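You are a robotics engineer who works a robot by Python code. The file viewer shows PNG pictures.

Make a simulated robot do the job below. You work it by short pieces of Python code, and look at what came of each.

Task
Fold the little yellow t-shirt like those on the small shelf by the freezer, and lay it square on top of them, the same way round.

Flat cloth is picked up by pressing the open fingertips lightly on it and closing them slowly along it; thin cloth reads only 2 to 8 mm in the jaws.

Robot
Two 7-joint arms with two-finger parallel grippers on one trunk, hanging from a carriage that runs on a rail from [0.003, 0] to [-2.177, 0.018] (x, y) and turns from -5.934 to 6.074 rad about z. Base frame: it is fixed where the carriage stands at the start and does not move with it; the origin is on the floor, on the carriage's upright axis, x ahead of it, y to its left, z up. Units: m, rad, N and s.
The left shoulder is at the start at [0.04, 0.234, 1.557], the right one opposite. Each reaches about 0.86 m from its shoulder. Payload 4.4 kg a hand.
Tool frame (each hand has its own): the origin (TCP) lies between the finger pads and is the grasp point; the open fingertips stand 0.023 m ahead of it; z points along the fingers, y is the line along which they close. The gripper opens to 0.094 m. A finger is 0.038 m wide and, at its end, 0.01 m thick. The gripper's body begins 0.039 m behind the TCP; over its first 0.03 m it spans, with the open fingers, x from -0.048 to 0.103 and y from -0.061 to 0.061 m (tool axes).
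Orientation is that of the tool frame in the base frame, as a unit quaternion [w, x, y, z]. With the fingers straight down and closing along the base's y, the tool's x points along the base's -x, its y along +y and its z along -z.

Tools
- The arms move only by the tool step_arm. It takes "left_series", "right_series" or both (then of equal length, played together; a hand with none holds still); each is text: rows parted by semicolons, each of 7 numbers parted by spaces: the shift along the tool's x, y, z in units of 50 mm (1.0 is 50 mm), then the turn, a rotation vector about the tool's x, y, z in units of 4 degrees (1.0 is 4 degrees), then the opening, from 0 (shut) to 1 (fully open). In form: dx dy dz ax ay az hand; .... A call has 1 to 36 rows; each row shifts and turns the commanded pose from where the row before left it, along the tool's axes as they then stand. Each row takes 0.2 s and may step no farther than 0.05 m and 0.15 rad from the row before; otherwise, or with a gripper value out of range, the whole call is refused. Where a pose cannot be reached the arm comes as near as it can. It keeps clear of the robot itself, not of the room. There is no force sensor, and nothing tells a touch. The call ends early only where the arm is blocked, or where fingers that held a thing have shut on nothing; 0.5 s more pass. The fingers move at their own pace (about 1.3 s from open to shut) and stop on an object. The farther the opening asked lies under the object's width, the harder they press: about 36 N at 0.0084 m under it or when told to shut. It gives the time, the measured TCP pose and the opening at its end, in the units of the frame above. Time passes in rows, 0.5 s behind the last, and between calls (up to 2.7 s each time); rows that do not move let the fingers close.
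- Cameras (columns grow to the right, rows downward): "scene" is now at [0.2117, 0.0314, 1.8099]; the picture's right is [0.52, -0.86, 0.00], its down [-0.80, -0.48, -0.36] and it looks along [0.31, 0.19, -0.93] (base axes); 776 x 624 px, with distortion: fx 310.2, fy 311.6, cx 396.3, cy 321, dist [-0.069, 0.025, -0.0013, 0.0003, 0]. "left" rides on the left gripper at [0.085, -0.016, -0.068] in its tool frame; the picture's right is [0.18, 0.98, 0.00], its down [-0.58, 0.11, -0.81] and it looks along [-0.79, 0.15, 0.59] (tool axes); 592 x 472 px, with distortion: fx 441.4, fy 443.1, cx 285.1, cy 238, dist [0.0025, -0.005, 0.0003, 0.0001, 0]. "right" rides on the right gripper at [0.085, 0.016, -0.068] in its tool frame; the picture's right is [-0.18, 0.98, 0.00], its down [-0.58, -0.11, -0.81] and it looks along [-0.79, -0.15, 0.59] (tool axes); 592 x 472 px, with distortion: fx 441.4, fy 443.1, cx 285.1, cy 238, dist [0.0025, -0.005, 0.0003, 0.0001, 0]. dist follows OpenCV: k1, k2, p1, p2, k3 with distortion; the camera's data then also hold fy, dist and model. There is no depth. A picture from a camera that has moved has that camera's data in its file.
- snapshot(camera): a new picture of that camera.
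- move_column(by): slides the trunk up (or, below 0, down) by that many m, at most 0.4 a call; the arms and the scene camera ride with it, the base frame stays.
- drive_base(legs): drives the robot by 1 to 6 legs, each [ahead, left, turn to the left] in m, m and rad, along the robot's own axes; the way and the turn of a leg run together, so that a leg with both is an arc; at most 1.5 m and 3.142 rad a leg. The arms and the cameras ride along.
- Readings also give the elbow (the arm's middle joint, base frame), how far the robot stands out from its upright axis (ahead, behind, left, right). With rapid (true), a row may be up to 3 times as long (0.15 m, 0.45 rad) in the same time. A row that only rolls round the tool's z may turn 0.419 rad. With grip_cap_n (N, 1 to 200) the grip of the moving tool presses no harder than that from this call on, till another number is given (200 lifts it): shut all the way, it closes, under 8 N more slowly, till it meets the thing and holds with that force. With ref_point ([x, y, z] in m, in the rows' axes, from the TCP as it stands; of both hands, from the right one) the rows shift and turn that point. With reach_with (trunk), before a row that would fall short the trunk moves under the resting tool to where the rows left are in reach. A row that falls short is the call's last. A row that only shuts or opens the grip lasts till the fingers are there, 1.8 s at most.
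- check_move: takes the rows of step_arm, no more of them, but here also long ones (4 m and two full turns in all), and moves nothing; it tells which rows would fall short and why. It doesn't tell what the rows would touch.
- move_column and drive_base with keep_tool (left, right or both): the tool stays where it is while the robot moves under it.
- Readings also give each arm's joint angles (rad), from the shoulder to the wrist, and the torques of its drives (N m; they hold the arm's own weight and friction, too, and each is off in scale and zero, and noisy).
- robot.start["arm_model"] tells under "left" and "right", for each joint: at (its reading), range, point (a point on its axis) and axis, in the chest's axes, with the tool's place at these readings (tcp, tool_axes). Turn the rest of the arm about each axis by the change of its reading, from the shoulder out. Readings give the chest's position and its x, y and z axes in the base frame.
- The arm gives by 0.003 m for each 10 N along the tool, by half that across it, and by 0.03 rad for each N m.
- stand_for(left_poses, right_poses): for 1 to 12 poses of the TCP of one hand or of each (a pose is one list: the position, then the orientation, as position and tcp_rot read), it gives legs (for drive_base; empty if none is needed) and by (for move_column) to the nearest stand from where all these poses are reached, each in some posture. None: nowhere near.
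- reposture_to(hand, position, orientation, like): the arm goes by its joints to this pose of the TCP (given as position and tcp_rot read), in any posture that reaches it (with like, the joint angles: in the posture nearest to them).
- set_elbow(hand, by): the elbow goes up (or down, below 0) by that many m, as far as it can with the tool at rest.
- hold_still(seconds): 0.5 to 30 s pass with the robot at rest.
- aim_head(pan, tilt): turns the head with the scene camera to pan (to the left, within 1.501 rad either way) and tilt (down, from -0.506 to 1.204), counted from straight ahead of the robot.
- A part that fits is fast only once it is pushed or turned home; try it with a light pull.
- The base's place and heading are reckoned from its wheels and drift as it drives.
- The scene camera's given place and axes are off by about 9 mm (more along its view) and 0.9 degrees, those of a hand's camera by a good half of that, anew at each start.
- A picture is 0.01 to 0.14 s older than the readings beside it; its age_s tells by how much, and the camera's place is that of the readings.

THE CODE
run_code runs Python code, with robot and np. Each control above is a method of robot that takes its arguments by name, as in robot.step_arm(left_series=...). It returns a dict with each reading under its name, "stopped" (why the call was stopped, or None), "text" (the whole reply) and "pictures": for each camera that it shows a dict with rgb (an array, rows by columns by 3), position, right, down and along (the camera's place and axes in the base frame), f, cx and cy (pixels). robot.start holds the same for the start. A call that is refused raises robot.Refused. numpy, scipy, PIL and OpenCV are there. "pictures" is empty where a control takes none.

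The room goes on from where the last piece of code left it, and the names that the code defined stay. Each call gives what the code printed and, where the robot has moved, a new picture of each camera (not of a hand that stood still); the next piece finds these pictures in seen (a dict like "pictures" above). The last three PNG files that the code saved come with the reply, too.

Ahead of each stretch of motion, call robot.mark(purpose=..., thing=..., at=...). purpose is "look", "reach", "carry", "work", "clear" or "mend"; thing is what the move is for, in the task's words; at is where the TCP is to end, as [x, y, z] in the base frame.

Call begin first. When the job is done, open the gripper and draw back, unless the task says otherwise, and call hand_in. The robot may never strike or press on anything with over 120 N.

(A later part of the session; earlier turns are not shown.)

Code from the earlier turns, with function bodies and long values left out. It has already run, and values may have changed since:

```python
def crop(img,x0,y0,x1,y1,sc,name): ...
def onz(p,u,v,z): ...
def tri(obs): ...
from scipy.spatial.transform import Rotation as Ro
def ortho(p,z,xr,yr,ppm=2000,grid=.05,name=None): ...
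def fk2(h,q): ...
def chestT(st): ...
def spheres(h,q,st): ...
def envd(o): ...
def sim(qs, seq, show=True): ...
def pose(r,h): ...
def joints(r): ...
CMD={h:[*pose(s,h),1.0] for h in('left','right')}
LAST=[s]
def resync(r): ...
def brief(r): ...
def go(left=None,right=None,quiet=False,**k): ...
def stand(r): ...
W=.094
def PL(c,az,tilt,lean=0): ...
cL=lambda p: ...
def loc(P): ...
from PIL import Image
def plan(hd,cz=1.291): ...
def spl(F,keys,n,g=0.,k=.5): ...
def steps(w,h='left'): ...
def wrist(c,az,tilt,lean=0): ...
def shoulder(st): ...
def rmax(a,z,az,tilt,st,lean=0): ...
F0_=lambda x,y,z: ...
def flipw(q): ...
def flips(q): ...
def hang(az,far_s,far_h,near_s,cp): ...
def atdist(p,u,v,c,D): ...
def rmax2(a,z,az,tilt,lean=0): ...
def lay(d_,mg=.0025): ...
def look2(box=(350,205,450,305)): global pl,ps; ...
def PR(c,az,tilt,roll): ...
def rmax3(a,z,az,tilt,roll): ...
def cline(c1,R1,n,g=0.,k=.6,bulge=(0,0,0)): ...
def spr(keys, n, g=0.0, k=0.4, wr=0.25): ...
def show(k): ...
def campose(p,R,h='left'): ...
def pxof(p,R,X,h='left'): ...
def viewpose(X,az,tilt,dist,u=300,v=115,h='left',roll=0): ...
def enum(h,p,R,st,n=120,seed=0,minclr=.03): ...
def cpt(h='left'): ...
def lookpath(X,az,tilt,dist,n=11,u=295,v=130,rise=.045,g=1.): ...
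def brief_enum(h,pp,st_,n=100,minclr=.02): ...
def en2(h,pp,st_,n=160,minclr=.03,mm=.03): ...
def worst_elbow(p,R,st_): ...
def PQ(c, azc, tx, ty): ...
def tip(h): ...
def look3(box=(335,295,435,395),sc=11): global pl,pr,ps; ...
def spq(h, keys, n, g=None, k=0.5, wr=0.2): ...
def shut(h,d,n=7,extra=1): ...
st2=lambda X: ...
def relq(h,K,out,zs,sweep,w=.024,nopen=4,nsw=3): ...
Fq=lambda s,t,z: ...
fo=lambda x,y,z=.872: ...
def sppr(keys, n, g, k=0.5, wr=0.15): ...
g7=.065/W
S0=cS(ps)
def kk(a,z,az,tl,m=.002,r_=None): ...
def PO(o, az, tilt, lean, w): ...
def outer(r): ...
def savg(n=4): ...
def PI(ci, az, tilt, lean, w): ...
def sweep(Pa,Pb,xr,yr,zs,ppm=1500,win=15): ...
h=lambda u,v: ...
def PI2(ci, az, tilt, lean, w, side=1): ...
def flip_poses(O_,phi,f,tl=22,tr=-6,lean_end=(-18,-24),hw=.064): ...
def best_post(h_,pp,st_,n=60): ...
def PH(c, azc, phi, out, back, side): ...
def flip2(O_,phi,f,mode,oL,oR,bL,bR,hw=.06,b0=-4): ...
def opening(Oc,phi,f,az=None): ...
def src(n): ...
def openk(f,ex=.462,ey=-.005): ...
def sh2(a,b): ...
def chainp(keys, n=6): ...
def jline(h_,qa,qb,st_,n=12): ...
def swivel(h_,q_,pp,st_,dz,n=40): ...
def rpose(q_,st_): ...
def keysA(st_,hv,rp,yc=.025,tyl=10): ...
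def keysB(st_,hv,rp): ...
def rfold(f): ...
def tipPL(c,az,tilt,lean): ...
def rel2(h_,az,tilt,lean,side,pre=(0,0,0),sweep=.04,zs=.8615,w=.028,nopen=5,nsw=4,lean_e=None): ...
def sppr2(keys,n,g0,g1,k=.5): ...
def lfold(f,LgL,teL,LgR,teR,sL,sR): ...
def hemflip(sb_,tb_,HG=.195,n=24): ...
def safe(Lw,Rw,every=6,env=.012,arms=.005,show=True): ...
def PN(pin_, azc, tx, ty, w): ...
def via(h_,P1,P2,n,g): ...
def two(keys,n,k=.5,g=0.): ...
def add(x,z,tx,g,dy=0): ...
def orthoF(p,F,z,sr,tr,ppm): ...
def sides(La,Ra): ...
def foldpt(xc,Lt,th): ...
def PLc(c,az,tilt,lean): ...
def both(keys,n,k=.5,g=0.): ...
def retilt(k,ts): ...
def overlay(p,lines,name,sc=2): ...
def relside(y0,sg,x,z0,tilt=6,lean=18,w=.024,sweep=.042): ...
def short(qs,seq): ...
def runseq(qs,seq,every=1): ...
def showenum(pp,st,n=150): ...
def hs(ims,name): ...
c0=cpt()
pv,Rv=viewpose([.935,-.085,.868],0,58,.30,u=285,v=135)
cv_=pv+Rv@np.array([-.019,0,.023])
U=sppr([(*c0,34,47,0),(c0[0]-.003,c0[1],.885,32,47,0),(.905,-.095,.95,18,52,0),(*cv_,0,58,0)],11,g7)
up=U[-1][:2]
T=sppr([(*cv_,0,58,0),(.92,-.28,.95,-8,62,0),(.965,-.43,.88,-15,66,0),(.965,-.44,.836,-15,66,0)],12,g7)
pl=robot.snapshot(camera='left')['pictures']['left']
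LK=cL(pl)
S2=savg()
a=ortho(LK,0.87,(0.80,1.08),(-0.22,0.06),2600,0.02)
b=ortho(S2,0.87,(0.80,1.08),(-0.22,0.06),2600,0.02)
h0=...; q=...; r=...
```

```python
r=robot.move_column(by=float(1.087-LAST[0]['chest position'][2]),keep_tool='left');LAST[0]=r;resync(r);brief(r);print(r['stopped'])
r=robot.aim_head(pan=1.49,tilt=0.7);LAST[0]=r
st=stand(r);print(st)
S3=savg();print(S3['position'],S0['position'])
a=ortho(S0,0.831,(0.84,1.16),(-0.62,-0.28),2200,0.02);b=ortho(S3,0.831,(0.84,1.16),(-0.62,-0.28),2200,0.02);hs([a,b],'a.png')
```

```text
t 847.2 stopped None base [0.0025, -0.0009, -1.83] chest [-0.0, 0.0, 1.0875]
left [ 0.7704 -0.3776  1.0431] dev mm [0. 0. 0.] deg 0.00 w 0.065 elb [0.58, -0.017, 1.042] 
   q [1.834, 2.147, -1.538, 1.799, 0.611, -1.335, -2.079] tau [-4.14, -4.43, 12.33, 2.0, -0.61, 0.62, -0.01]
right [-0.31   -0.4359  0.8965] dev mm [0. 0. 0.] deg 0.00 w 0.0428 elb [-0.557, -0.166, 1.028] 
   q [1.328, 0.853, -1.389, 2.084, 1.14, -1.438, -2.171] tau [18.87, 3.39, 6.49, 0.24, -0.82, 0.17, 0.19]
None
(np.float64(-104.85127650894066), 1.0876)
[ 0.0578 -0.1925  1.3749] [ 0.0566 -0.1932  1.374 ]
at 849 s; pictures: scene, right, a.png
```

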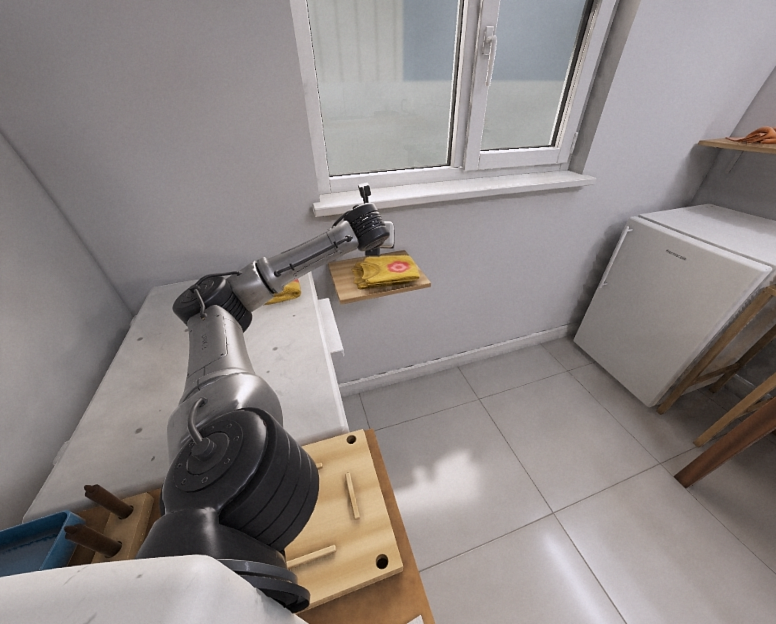

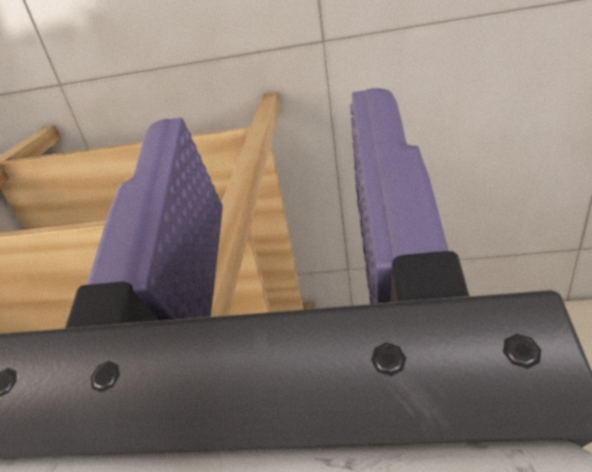

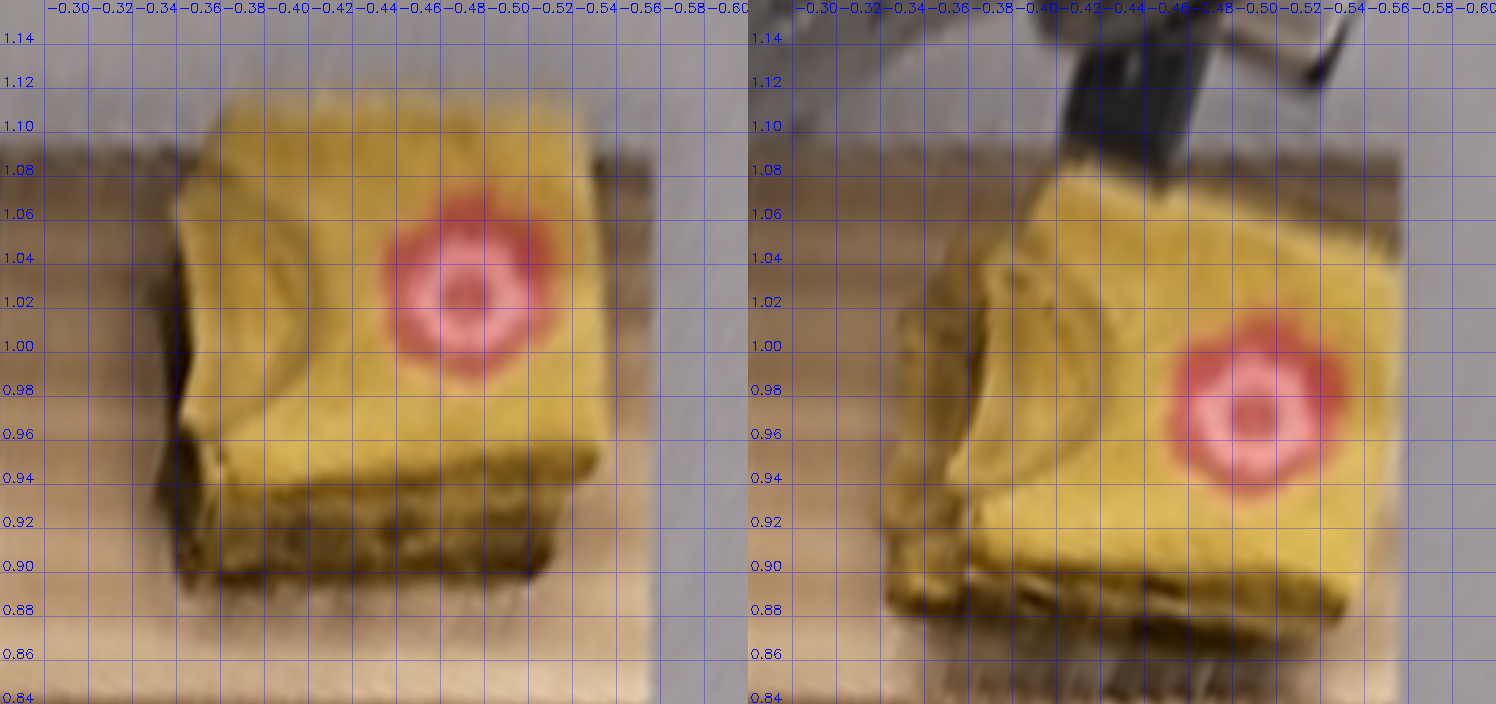

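```python
c0=cpt();p0,R0,_=CMD['left'];az0=np.degrees(np.arctan2(R0[1,2],R0[0,2]));tl0=np.degrees(np.arccos(-R0[2,2]));print(c0,az0,tl0)
LA_=cL(robot.snapshot(camera='left')['pictures']['left'])
pv,Rv=viewpose([.972,-.455,.83],-14,70,.31,u=290,v=135);cv_=pv+Rv@np.array([-.019,0,.023]);print(pv,cv_)
V=sppr([(*c0,az0,tl0,0),(*cv_,-14,70,0)],7,1.)
V=[(p,R,g7+(1-g7)*min(1,(i+1)/4)) for i,(p,R,g) in enumerate(V)]
if safe(V,None,every=3):
    go(V)
    pl=robot.snapshot(camera='left')['pictures']['left'];Image.fromarray(pl['rgb']).resize((1184,944)).save('l.png')
    LB_=cL(pl);ortho(LB_,0.831,(0.84,1.12),(-0.62,-0.28),3200,0.02,'a.png');print(LB_['position'])
```

```text
[ 0.779  -0.3811  1.0147] -22.176916264211116 57.63317273480315
[ 0.8628 -0.402   0.993 ] [ 0.8774 -0.4057  0.9673]
0       err 0.000 0.000 arms 0.345 L table 0.107 R table 0.066 elb [ 0.58 -0.02  1.04] [-0.56 -0.17  1.03] [ 1.8  2.1 -1.6  1.8  0.6 -1.3 -2.1] [ 1.3  0.9 -1.4  2.1  1.1 -1.4 -2.2]
3       err 0.000 0.000 arms 0.345 L table 0.106 R table 0.066 elb [ 0.58 -0.04  1.04] [-0.56 -0.17  1.03] [ 1.9  2.1 -1.7  1.6  0.4 -1.2 -1.9] [ 1.3  0.9 -1.4  2.1  1.1 -1.4 -2.2]
6       err 0.000 0.000 arms 0.345 L table 0.106 R table 0.066 elb [ 0.59 -0.06  1.04] [-0.56 -0.17  1.03] [ 1.9  2.  -1.8  1.4  0.3 -1.1 -1.8] [ 1.3  0.9 -1.4  2.1  1.1 -1.4 -2.2]
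worst [0. 0.] [0.3447 0.1062 0.0658]
check: every row is in reach
OK
t 851.0 stopped None base [0.0025, -0.0009, -1.83] chest [-0.0001, 0.0001, 1.0879]
left [ 0.8634 -0.4015  0.9927] dev mm [ 0.6  0.5 -0.3] deg 0.33 w 0.0941 elb [0.587, -0.064, 1.039] 
   q [1.887, 2.025, -1.798, 1.445, 0.278, -1.075, -1.822] tau [-2.38, -5.04, 13.25, 2.23, -0.58, 0.17, -0.07]
right [-0.3101 -0.4358  0.8958] dev mm [-0.1  0.1 -0.7] deg 0.00 w 0.0428 elb [-0.557, -0.166, 1.028] 
   q [1.326, 0.853, -1.389, 2.084, 1.138, -1.436, -2.171] tau [19.18, 3.81, 6.94, 0.89, -0.68, 0.04, 0.19]
[ 0.8286 -0.3749  1.0989]
at 851 s; pictures: scene, left, l.png, a.png
```

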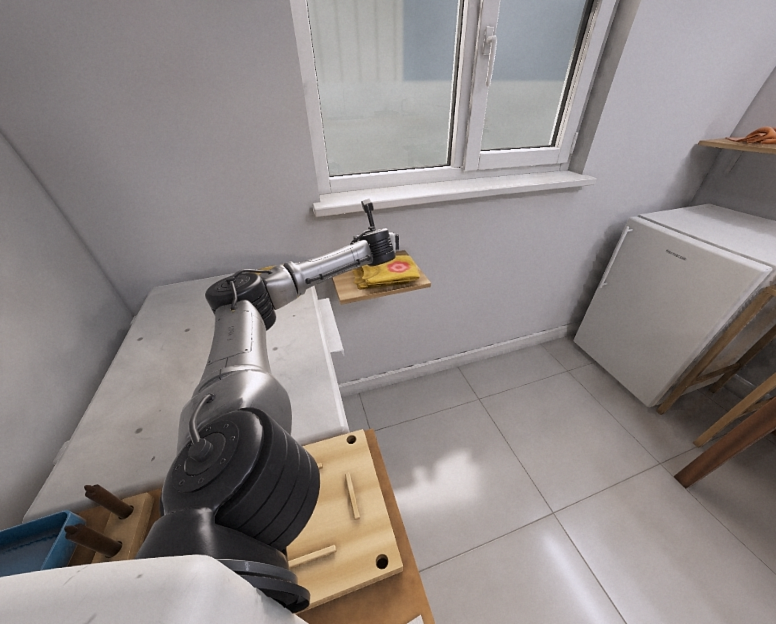

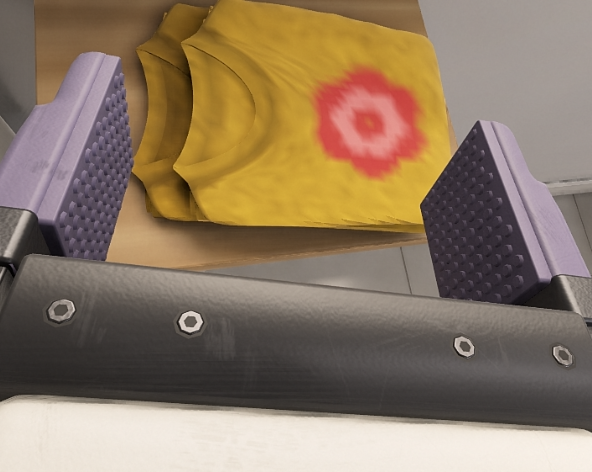

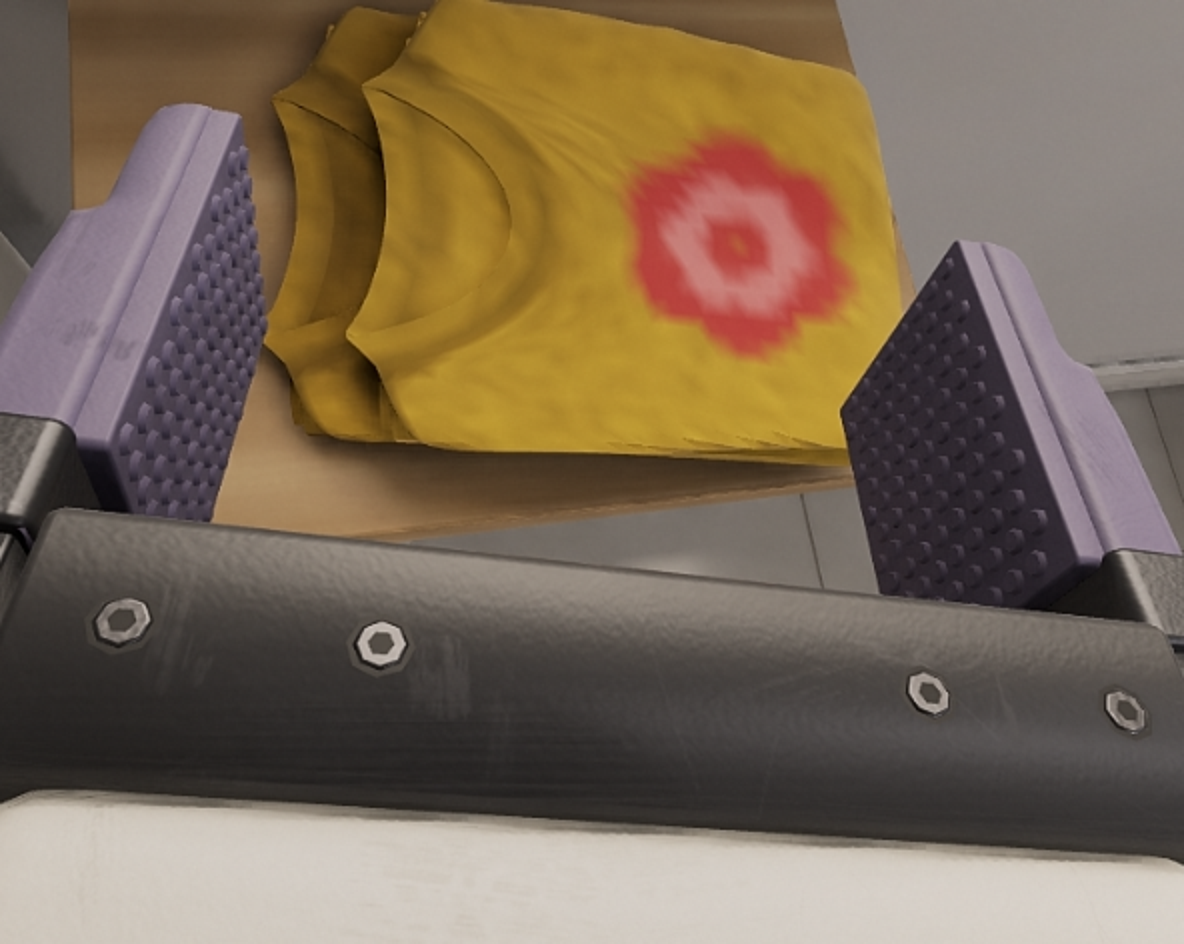

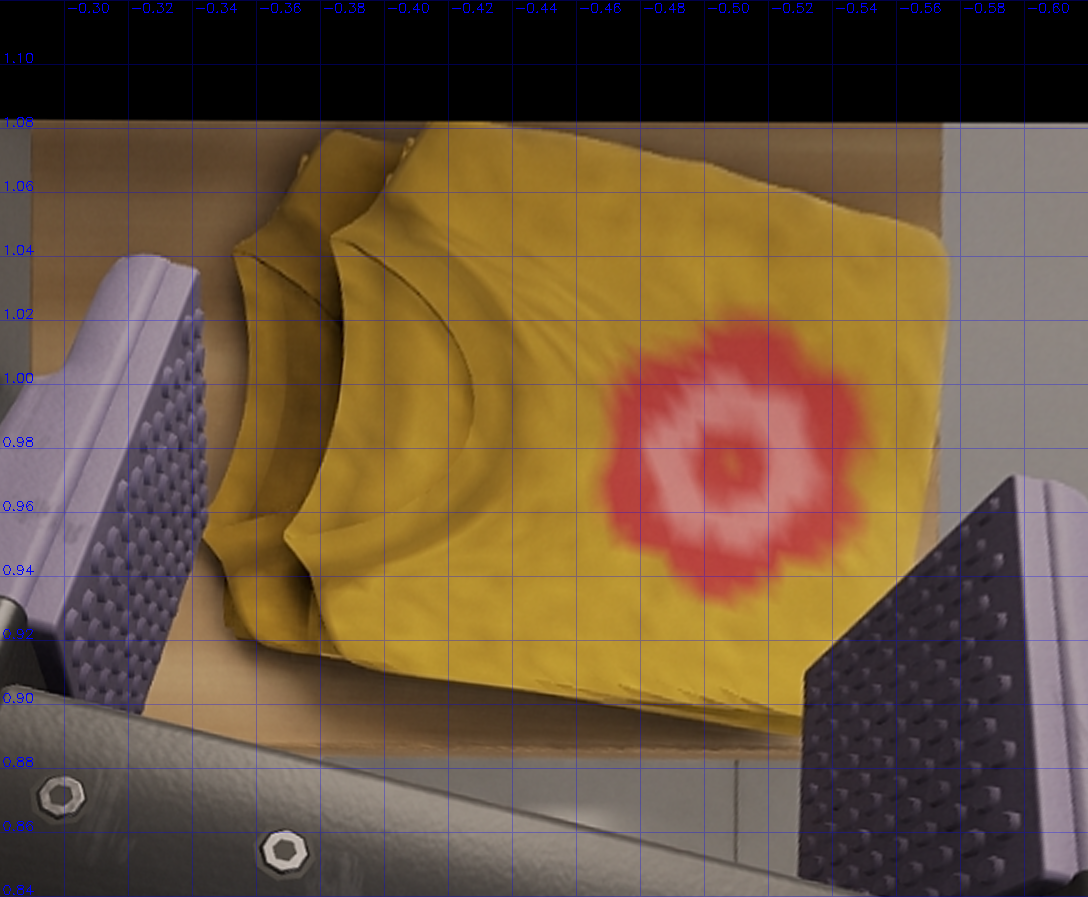

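```python
print('top neck near',tri([(LB_,*h(347,335)),(LA_,*(168,8))]))
Image.fromarray(LA_['rgb']).resize((1184,944)).save('l.png')
c0=cpt();g5=.055/W
for tl_ in (54,57,60): print(tl_,rmax3(-26.2,.8365,-22,tl_,0))
zT=.8368
D=sppr([(*c0,-14,70,0),(.925,-.45,.91,-19,62,0),(.952,-.468,.862,-22,57,0),(.954,-.469,.845,-22,57,0)],10,g5)
D=[(p,R,1+(g5-1)*min(1,(i+1)/6)) for i,(p,R,g) in enumerate(D)]+[(*PL((.954,-.469,z),-22,57),g5) for z in(.840,zT)]
G=sppr([(.954,-.469,zT,-22,57,0),(.922,-.385,zT,-12,57,0)],14,g5)
safe(D+G,None,every=4)
```

```text
top neck near (array([ 0.9508, -0.3695,  0.8339]), [0.0005081289273545787, 0.0005081289273548717])
54 1.0660405942429043
57 1.0709109632024116
60 1.075237132703815
0       err 0.000 0.000 arms 0.345 L table 0.107 R table 0.066 elb [ 0.59 -0.07  1.04] [-0.56 -0.17  1.03] [ 1.9  2.  -1.8  1.4  0.3 -1.  -1.8] [ 1.3  0.9 -1.4  2.1  1.1 -1.4 -2.2]
4       err 0.000 0.000 arms 0.345 L table 0.112 R table 0.066 elb [ 0.59 -0.13  1.05] [-0.56 -0.17  1.03] [ 1.9  1.8 -2.   1.   0.5 -0.8 -1.9] [ 1.3  0.9 -1.4  2.1  1.1 -1.4 -2.2]
8       err 0.000 0.000 arms 0.345 L table 0.118 R table 0.066 elb [ 0.57 -0.23  1.07] [-0.56 -0.17  1.03] [ 1.8  1.5 -2.5  0.6  1.3 -0.4 -2.1] [ 1.3  0.9 -1.4  2.1  1.1 -1.4 -2.2]
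12      err 0.000 0.000 arms 0.345 L table 0.116 R table 0.066 elb [ 0.56 -0.24  1.06] [-0.56 -0.17  1.03] [ 1.6  1.5 -2.5  0.5  1.5 -0.3 -2. ] [ 1.3  0.9 -1.4  2.1  1.1 -1.4 -2.2]
16      err 0.000 0.000 arms 0.345 L table 0.116 R table 0.066 elb [ 0.58 -0.19  1.06] [-0.56 -0.17  1.03] [ 1.8  1.7 -2.4  0.8  0.9 -0.5 -1.9] [ 1.3  0.9 -1.4  2.1  1.1 -1.4 -2.2]
20      err 0.000 0.000 arms 0.345 L table 0.112 R table 0.066 elb [ 0.59 -0.14  1.05] [-0.56 -0.17  1.03] [ 1.8  1.8 -2.2  0.9  0.7 -0.7 -1.8] [ 1.3  0.9 -1.4  2.1  1.1 -1.4 -2.2]
24      err 0.000 0.000 arms 0.345 L lid 0.110 R table 0.066 elb [ 0.59 -0.11  1.05] [-0.56 -0.17  1.03] [ 1.8  1.9 -2.1  1.1  0.6 -0.8 -1.7] [ 1.3  0.9 -1.4  2.1  1.1 -1.4 -2.2]
25      err 0.000 0.000 arms 0.345 L lid 0.107 R table 0.066 elb [ 0.59 -0.11  1.05] [-0.56 -0.17  1.03] [ 1.8  1.9 -2.1  1.1  0.6 -0.8 -1.7] [ 1.3  0.9 -1.4  2.1  1.1 -1.4 -2.2]
worst [0.0002 0.    ] [0.3447 0.1068 0.0661]
check: every row is in reach
OK
at 851 s; pictures: scene, l.png
```

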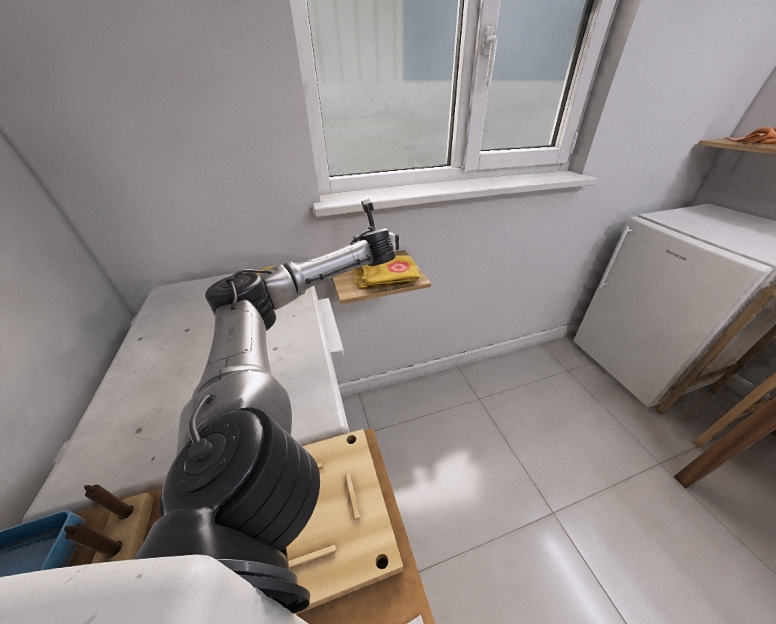

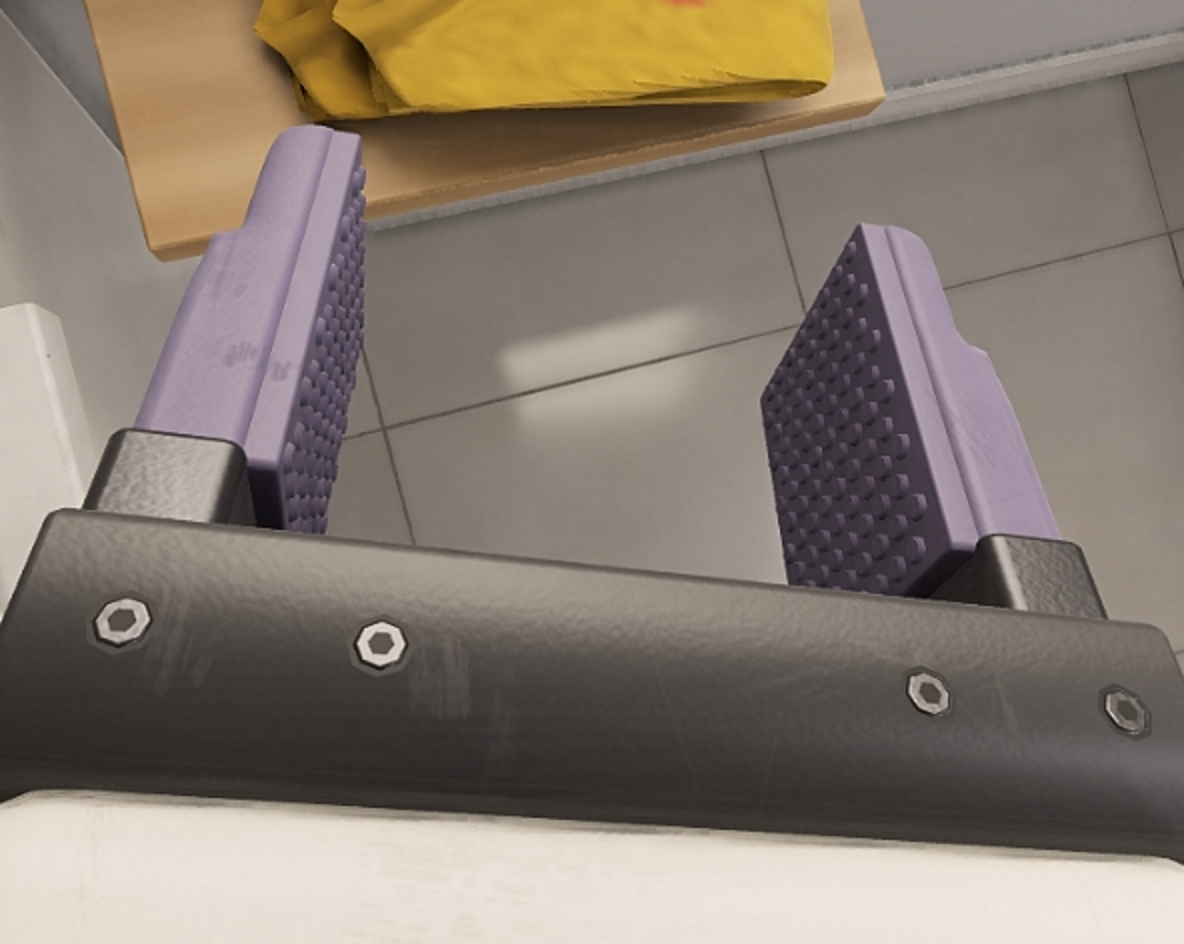

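```python
def force(r,tau0,l=(-.019,0,.023)):
    q=np.array(r['left_joint angles']);X,R,P,A=fk2('left',q);Rb,tb=chestT(stand(r))
    P=np.array(P)@Rb.T+tb;A=np.array(A)@Rb.T;X=Rb@X+tb;c=X+Rb@R@np.array(l)
    J=np.array([np.cross(A[i],c-P[i]) for i in range(7)]);dt=np.array(r['left_joint torques'])-tau0;Wt=np.diag([1,1,1,1,5,5,5.])
    F=np.linalg.lstsq(Wt@J,-Wt@dt,rcond=None)[0];return F.round(1)
def lb(r):
    p,R=pose(r,'left');e=Ro.from_matrix(R@CMD['left'][1].T).as_rotvec()
    print('t %.1f'%r.get('time',0) if 'time' in r else '',r['stopped'],'corner',(p+R@np.array([-.019,0,.023])).round(4),'dev',((p-CMD['left'][0])*1e3).round(1),'rot',np.degrees(e).round(2),'w',r['left_gripper_width'],'q',np.round(r['left_joint angles'],2),'tau',r['left_joint torques'],'chest',r['chest position'][2])
robot.mark(purpose='mend',thing='shirts on the small shelf',at=[round(float(v),3) for v in G[-1][0]])
r=go(D[:-1],quiet=True);lb(r);tau0=np.array(r['left_joint torques'])
r=go(D[-1:],quiet=True);lb(r);print(force(r,tau0))
```

```text
None corner [ 0.9556 -0.4684  0.8401] dev [1.5 0.6 0. ] rot [-0.02 -0.2   0.23] w 0.0549 q [ 1.5   1.48 -2.45  0.49  1.58 -0.29 -2.14] tau [5.61, 1.12, 3.42, -8.23, -0.08, 0.53, -0.09] chest 1.0879
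 None corner [ 0.9546 -0.4681  0.8371] dev [0.5 0.9 0.2] rot [-0.02 -0.2   0.23] w 0.0549 q [ 1.49  1.48 -2.45  0.49  1.57 -0.29 -2.12] tau [6.43, 1.16, 2.93, -7.7, -0.17, 0.35, -0.09] chest 1.0879
[ 4.3 -2.1 -2.3]
at 854 s; pictures: scene, left
```

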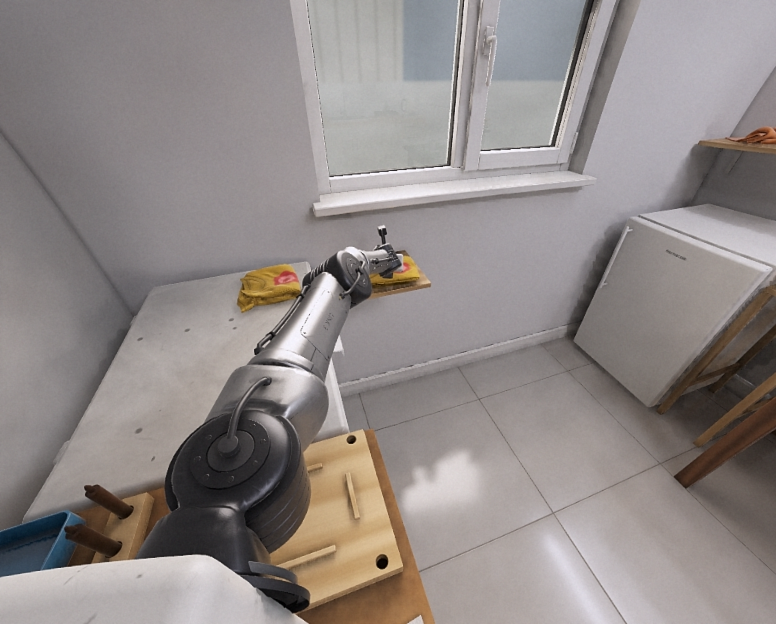

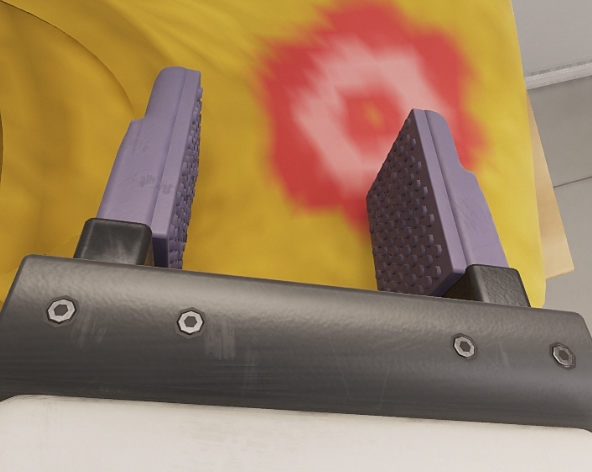

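```python
tau0=np.array(r['left_joint torques'])
for z in (.835,.8335,.832):
    r=go([(*PL((.954,-.469,z),-22,57),g5)],quiet=True);lb(r);F=force(r,tau0);print(F)
    p,R=pose(r,'left')
    if (p-CMD['left'][0])[2]>.0008 or F[2]>3.5: break
zT=z
```

```text
None corner [ 0.9553 -0.4683  0.8362] dev [1.2 0.8 1.1] rot [-0.14 -0.28  0.18] w 0.0549 q [ 1.47  1.47 -2.45  0.48  1.61 -0.28 -2.13] tau [5.41, 1.46, 2.69, -7.11, -0.06, 0.26, -0.03] chest 1.088
[-5.2  1.9  5.4]
at 855 s; pictures: scene
```

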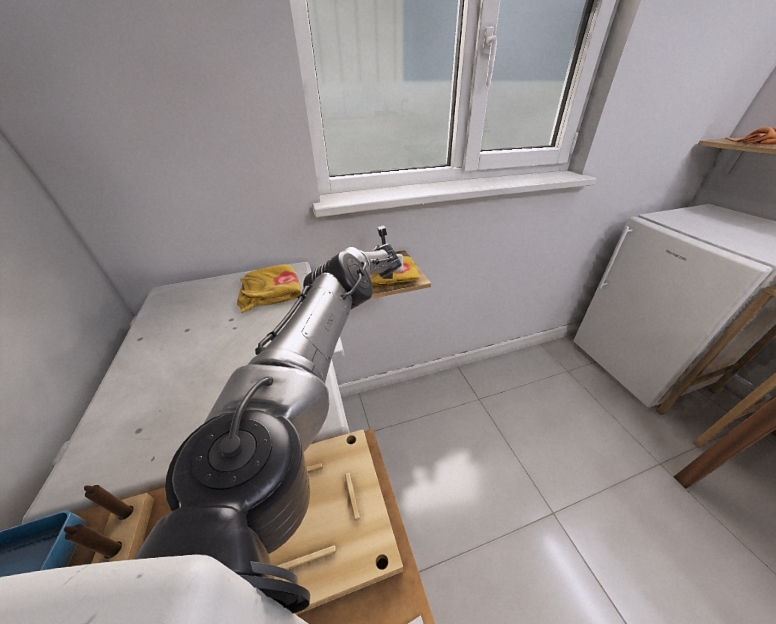

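```python
zT=.8342
pa=robot.snapshot(camera='left')['pictures']['left']
G=sppr([(.954,-.469,zT,-22,57,0),(.922,-.385,zT,-12,57,0)],14,g5)
r=go(G[:6],quiet=True);lb(r)
pb=robot.snapshot(camera='left')['pictures']['left']
hs([pa['rgb'],pb['rgb']],'a.png')
```

```text
None corner [ 0.9426 -0.4347  0.8357] dev [1.6 0.  1.4] rot [-0.1  -0.21 -0.06] w 0.0549 q [ 1.51  1.68 -2.13  0.8   0.9  -0.49 -1.74] tau [1.4, 0.61, 5.16, -3.96, 0.01, 0.11, -0.08] chest 1.0879
at 856 s; pictures: scene, left, a.png
```

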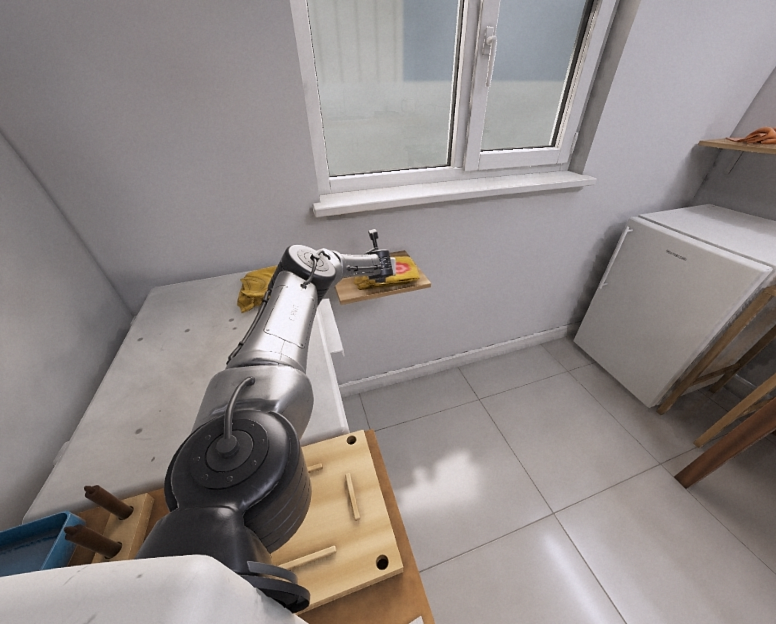

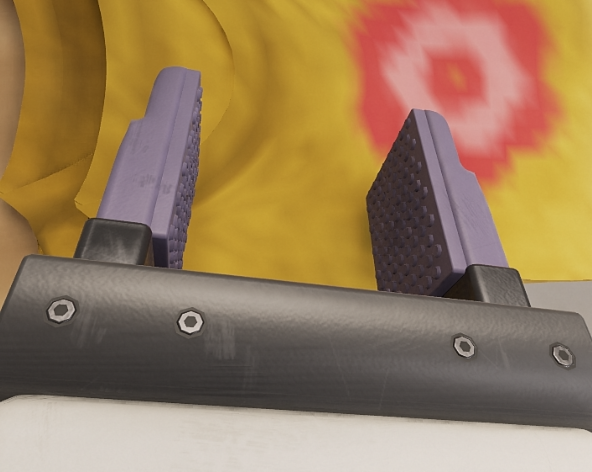

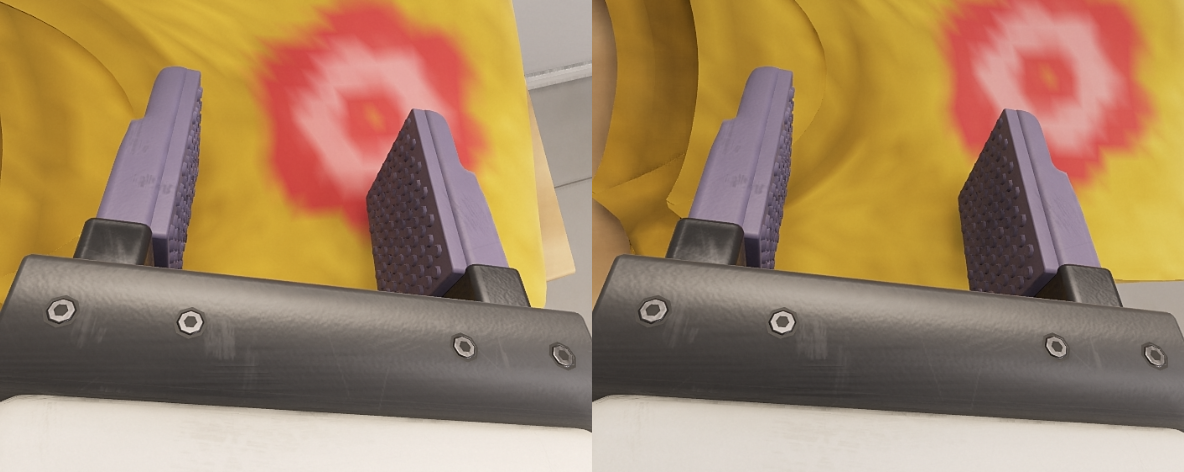

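```python
Pa,Pb=cL(pa),cL(pb)
print(onz(Pa,374,115,.831),onz(Pb,457,77,.831),onz(LB_,*h(737,245),.831))
print(tri([(Pa,374,115),(LB_,*h(737,245))]),tri([(Pb,457,77),(LB_,*h(737,245))]))
print('neck near',onz(Pb,76,201,.834),'bottom',onz(Pb,1,193,.815))
print(force(r,tau0))
q=np.array(r['left_joint angles']);X,R,P,A=fk2('left',q);Rb,tb=chestT(stand(r));print(Rb@X+tb,pose(r,'left')[0])
a=ortho(Pa,0.831,(0.88,1.04),(-0.58,-0.33),3000,0.02);b=ortho(Pb,0.831,(0.88,1.04),(-0.58,-0.33),3000,0.02);c=ortho(LB_,0.831,(0.88,1.04),(-0.58,-0.33),3000,0.02)
Image.fromarray(np.vstack([c,a,b])).save('a.png')
```

```text
[ 0.974  -0.5082  0.831 ] [ 0.9727 -0.5073  0.831 ] [ 0.9754 -0.5081  0.831 ]
(array([ 0.973 , -0.5061,  0.8353]), [0.0001742270558774419, 0.00017422705587735648]) (array([ 0.9714, -0.5043,  0.8368]), [0.0009120685107883948, 0.0009120685107882993])
neck near [ 0.9511 -0.3719  0.834 ] bottom [ 0.9616 -0.3437  0.815 ]
[ 8.4 -3.3 -0.2]
[ 0.9332 -0.4316  0.8636] [ 0.934  -0.4319  0.8641]
at 856 s; pictures: a.png
```

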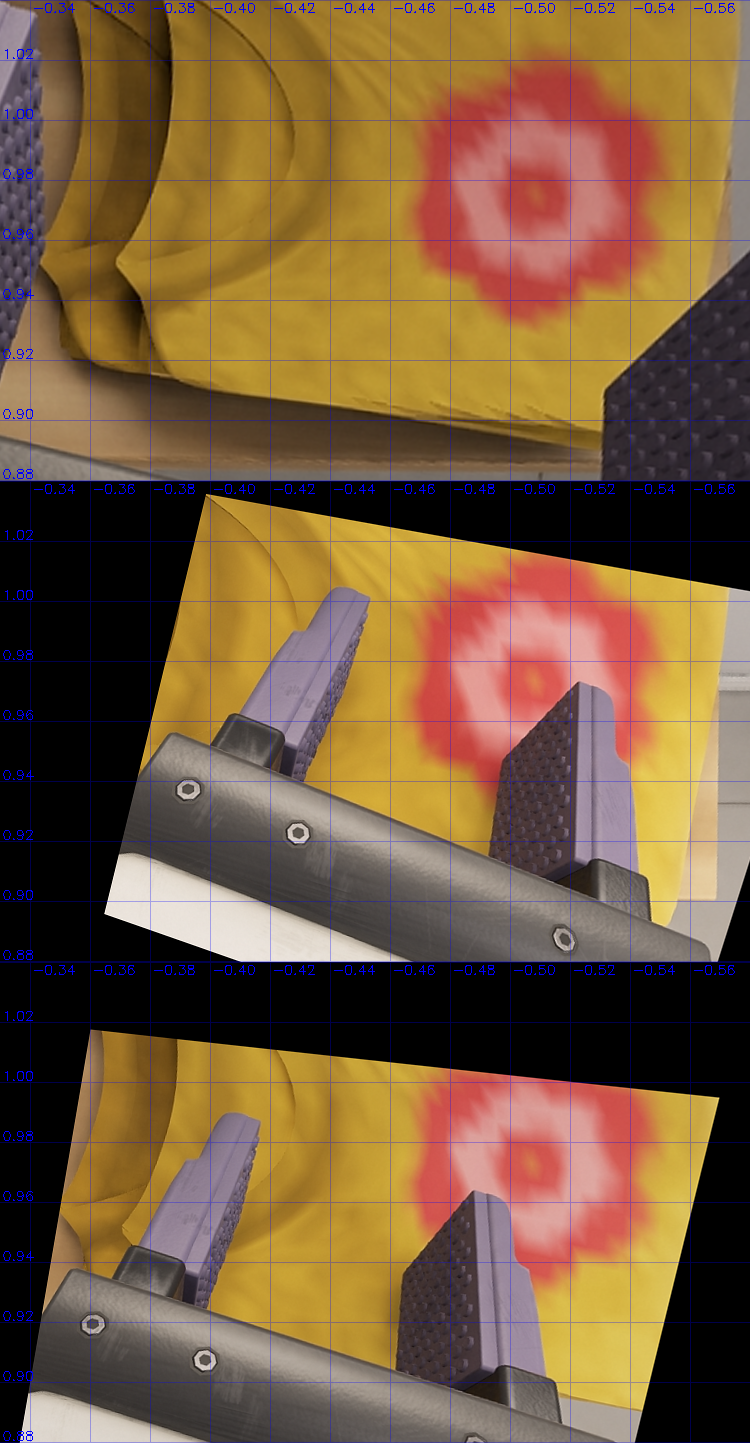

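```python
c0=cpt()
Bk=sppr([(*c0,-18.2,57,0),(.949,-.452,.838,-20,57,0),(.954,-.466,.836,-22,57,0)],4,g5)
r=go(Bk,quiet=True);lb(r);tau0=np.array(r['left_joint torques']);d0=(pose(r,'left')[0]-CMD['left'][0])[2]
for z in (.833,.8315,.830,.8285):
    r=go([(*PL((.954,-.466,z),-22,57),g5)],quiet=True);lb(r);F=force(r,tau0);print(F)
    p,R=pose(r,'left')
    if (p-CMD['left'][0])[2]>.0022: break
zT=z
```

```text
None corner [ 0.9548 -0.4656  0.8371] dev [0.8 0.4 1.1] rot [-0.05 -0.03  0.33] w 0.0549 q [ 1.37  1.5  -2.25  0.51  1.46 -0.31 -2.09] tau [5.09, 3.62, 3.5, -6.72, -0.16, 0.38, -0.01] chest 1.0879
 None corner [ 0.9559 -0.4662  0.835 ] dev [ 1.8 -0.1  1.9] rot [-0.14 -0.28  0.18] w 0.0549 q [ 1.34  1.49 -2.26  0.49  1.52 -0.3  -2.11] tau [4.19, 3.88, 2.36, -4.95, 0.02, 0.04, -0.05] chest 1.088
[-4.3  0.9  7.1]
 None corner [ 0.9566 -0.4663  0.8345] dev [ 2.4 -0.2  2.9] rot [-0.22 -0.37  0.29] w 0.0549 q [ 1.33  1.49 -2.26  0.49  1.52 -0.29 -2.1 ] tau [3.66, 3.19, 2.11, -4.29, 0.16, -0.09, -0.03] chest 1.088
[-5.   1.5 10. ]
at 858 s; pictures: scene, left
```

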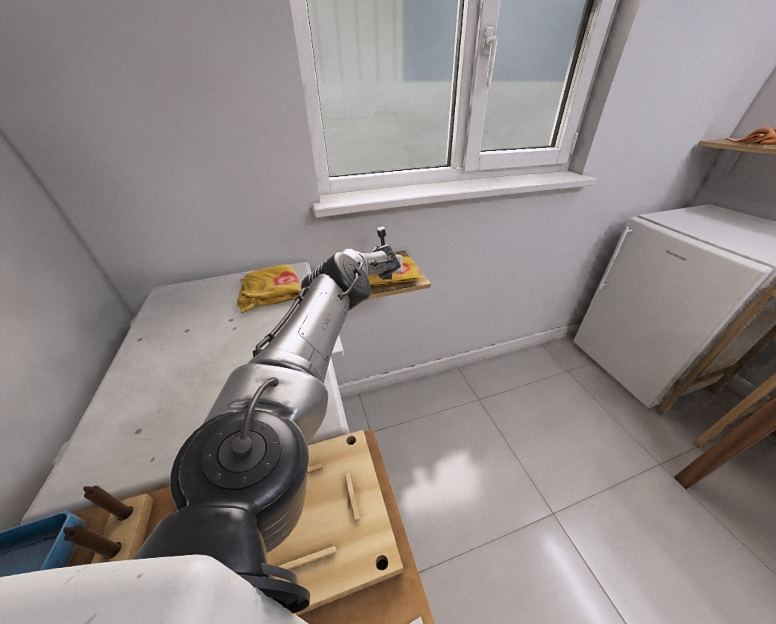

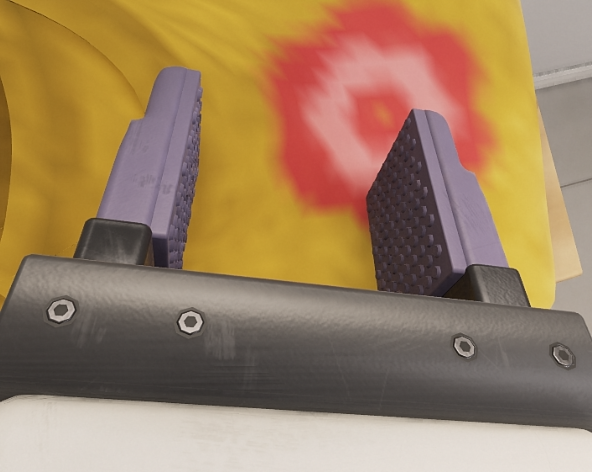

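```python
zT=.8312
pa=robot.snapshot(camera='left')['pictures']['left']
G=sppr([(.954,-.466,zT,-22,57,0),(.922,-.383,zT,-12,57,0)],14,g5)
r=go(G[:4],quiet=True);lb(r)
pb=robot.snapshot(camera='left')['pictures']['left']
hs([pa['rgb'],pb['rgb']],'a.png')
```

```text
None corner [ 0.9501 -0.4465  0.8343] dev [ 3.4 -0.1  3. ] rot [-0.21 -0.62 -0.21] w 0.0549 q [ 1.46  1.61 -2.18  0.69  1.04 -0.4  -1.8 ] tau [1.59, 1.64, 3.69, -2.45, 0.19, -0.08, -0.01] chest 1.0879
at 860 s; pictures: scene, left, a.png
```

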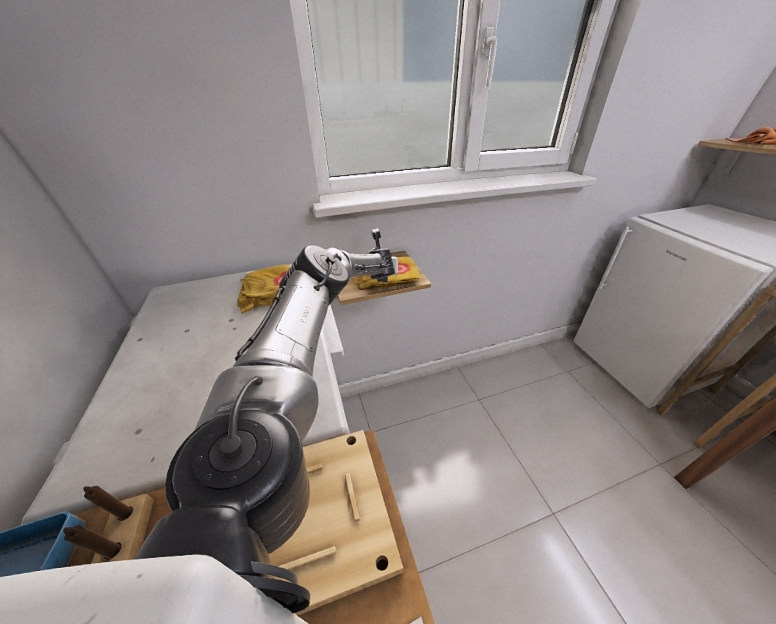

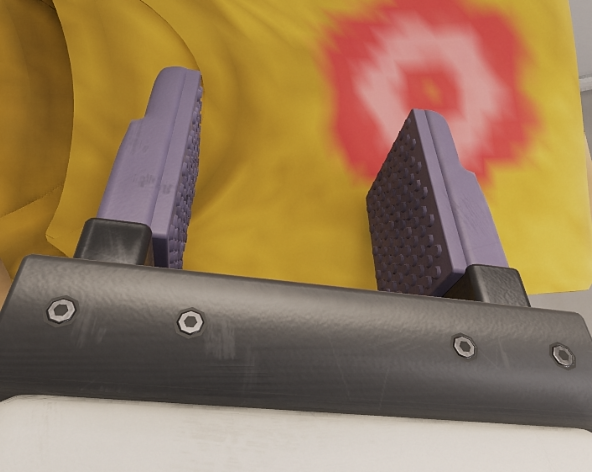

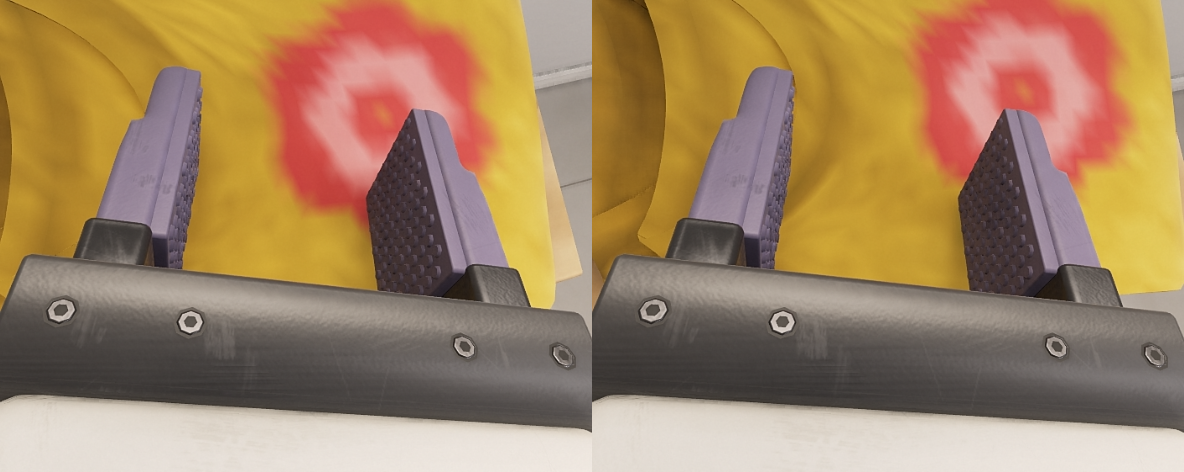

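```python
c0=cpt();az0=np.degrees(np.arctan2(CMD['left'][1][1,2],CMD['left'][1][0,2]));print(c0,az0)
zT=.828
G=[(*PL((*c0[:2],zT),az0,57),g5)]+sppr([(*c0[:2],zT,az0,57,0),(c0[0]-.004,c0[1]+.013,zT,az0+1.5,57,0)],3,g5)
pa=robot.snapshot(camera='left')['pictures']['left']
r=go(G,quiet=True);lb(r)
pb=robot.snapshot(camera='left')['pictures']['left']
hs([pa['rgb'],pb['rgb']],'a.png')
```

```text
[ 0.9464 -0.4463  0.8312] -19.63015307607541
 None corner [ 0.9461 -0.4339  0.8332] dev [ 3.5 -0.5  5.1] rot [-0.24 -0.45  0.1 ] w 0.0549 q [ 1.48  1.66 -2.14  0.78  0.91 -0.47 -1.71] tau [0.68, 1.05, 2.43, 0.03, 0.46, -0.28, 0.04] chest 1.088
at 861 s; pictures: scene, left, a.png
```

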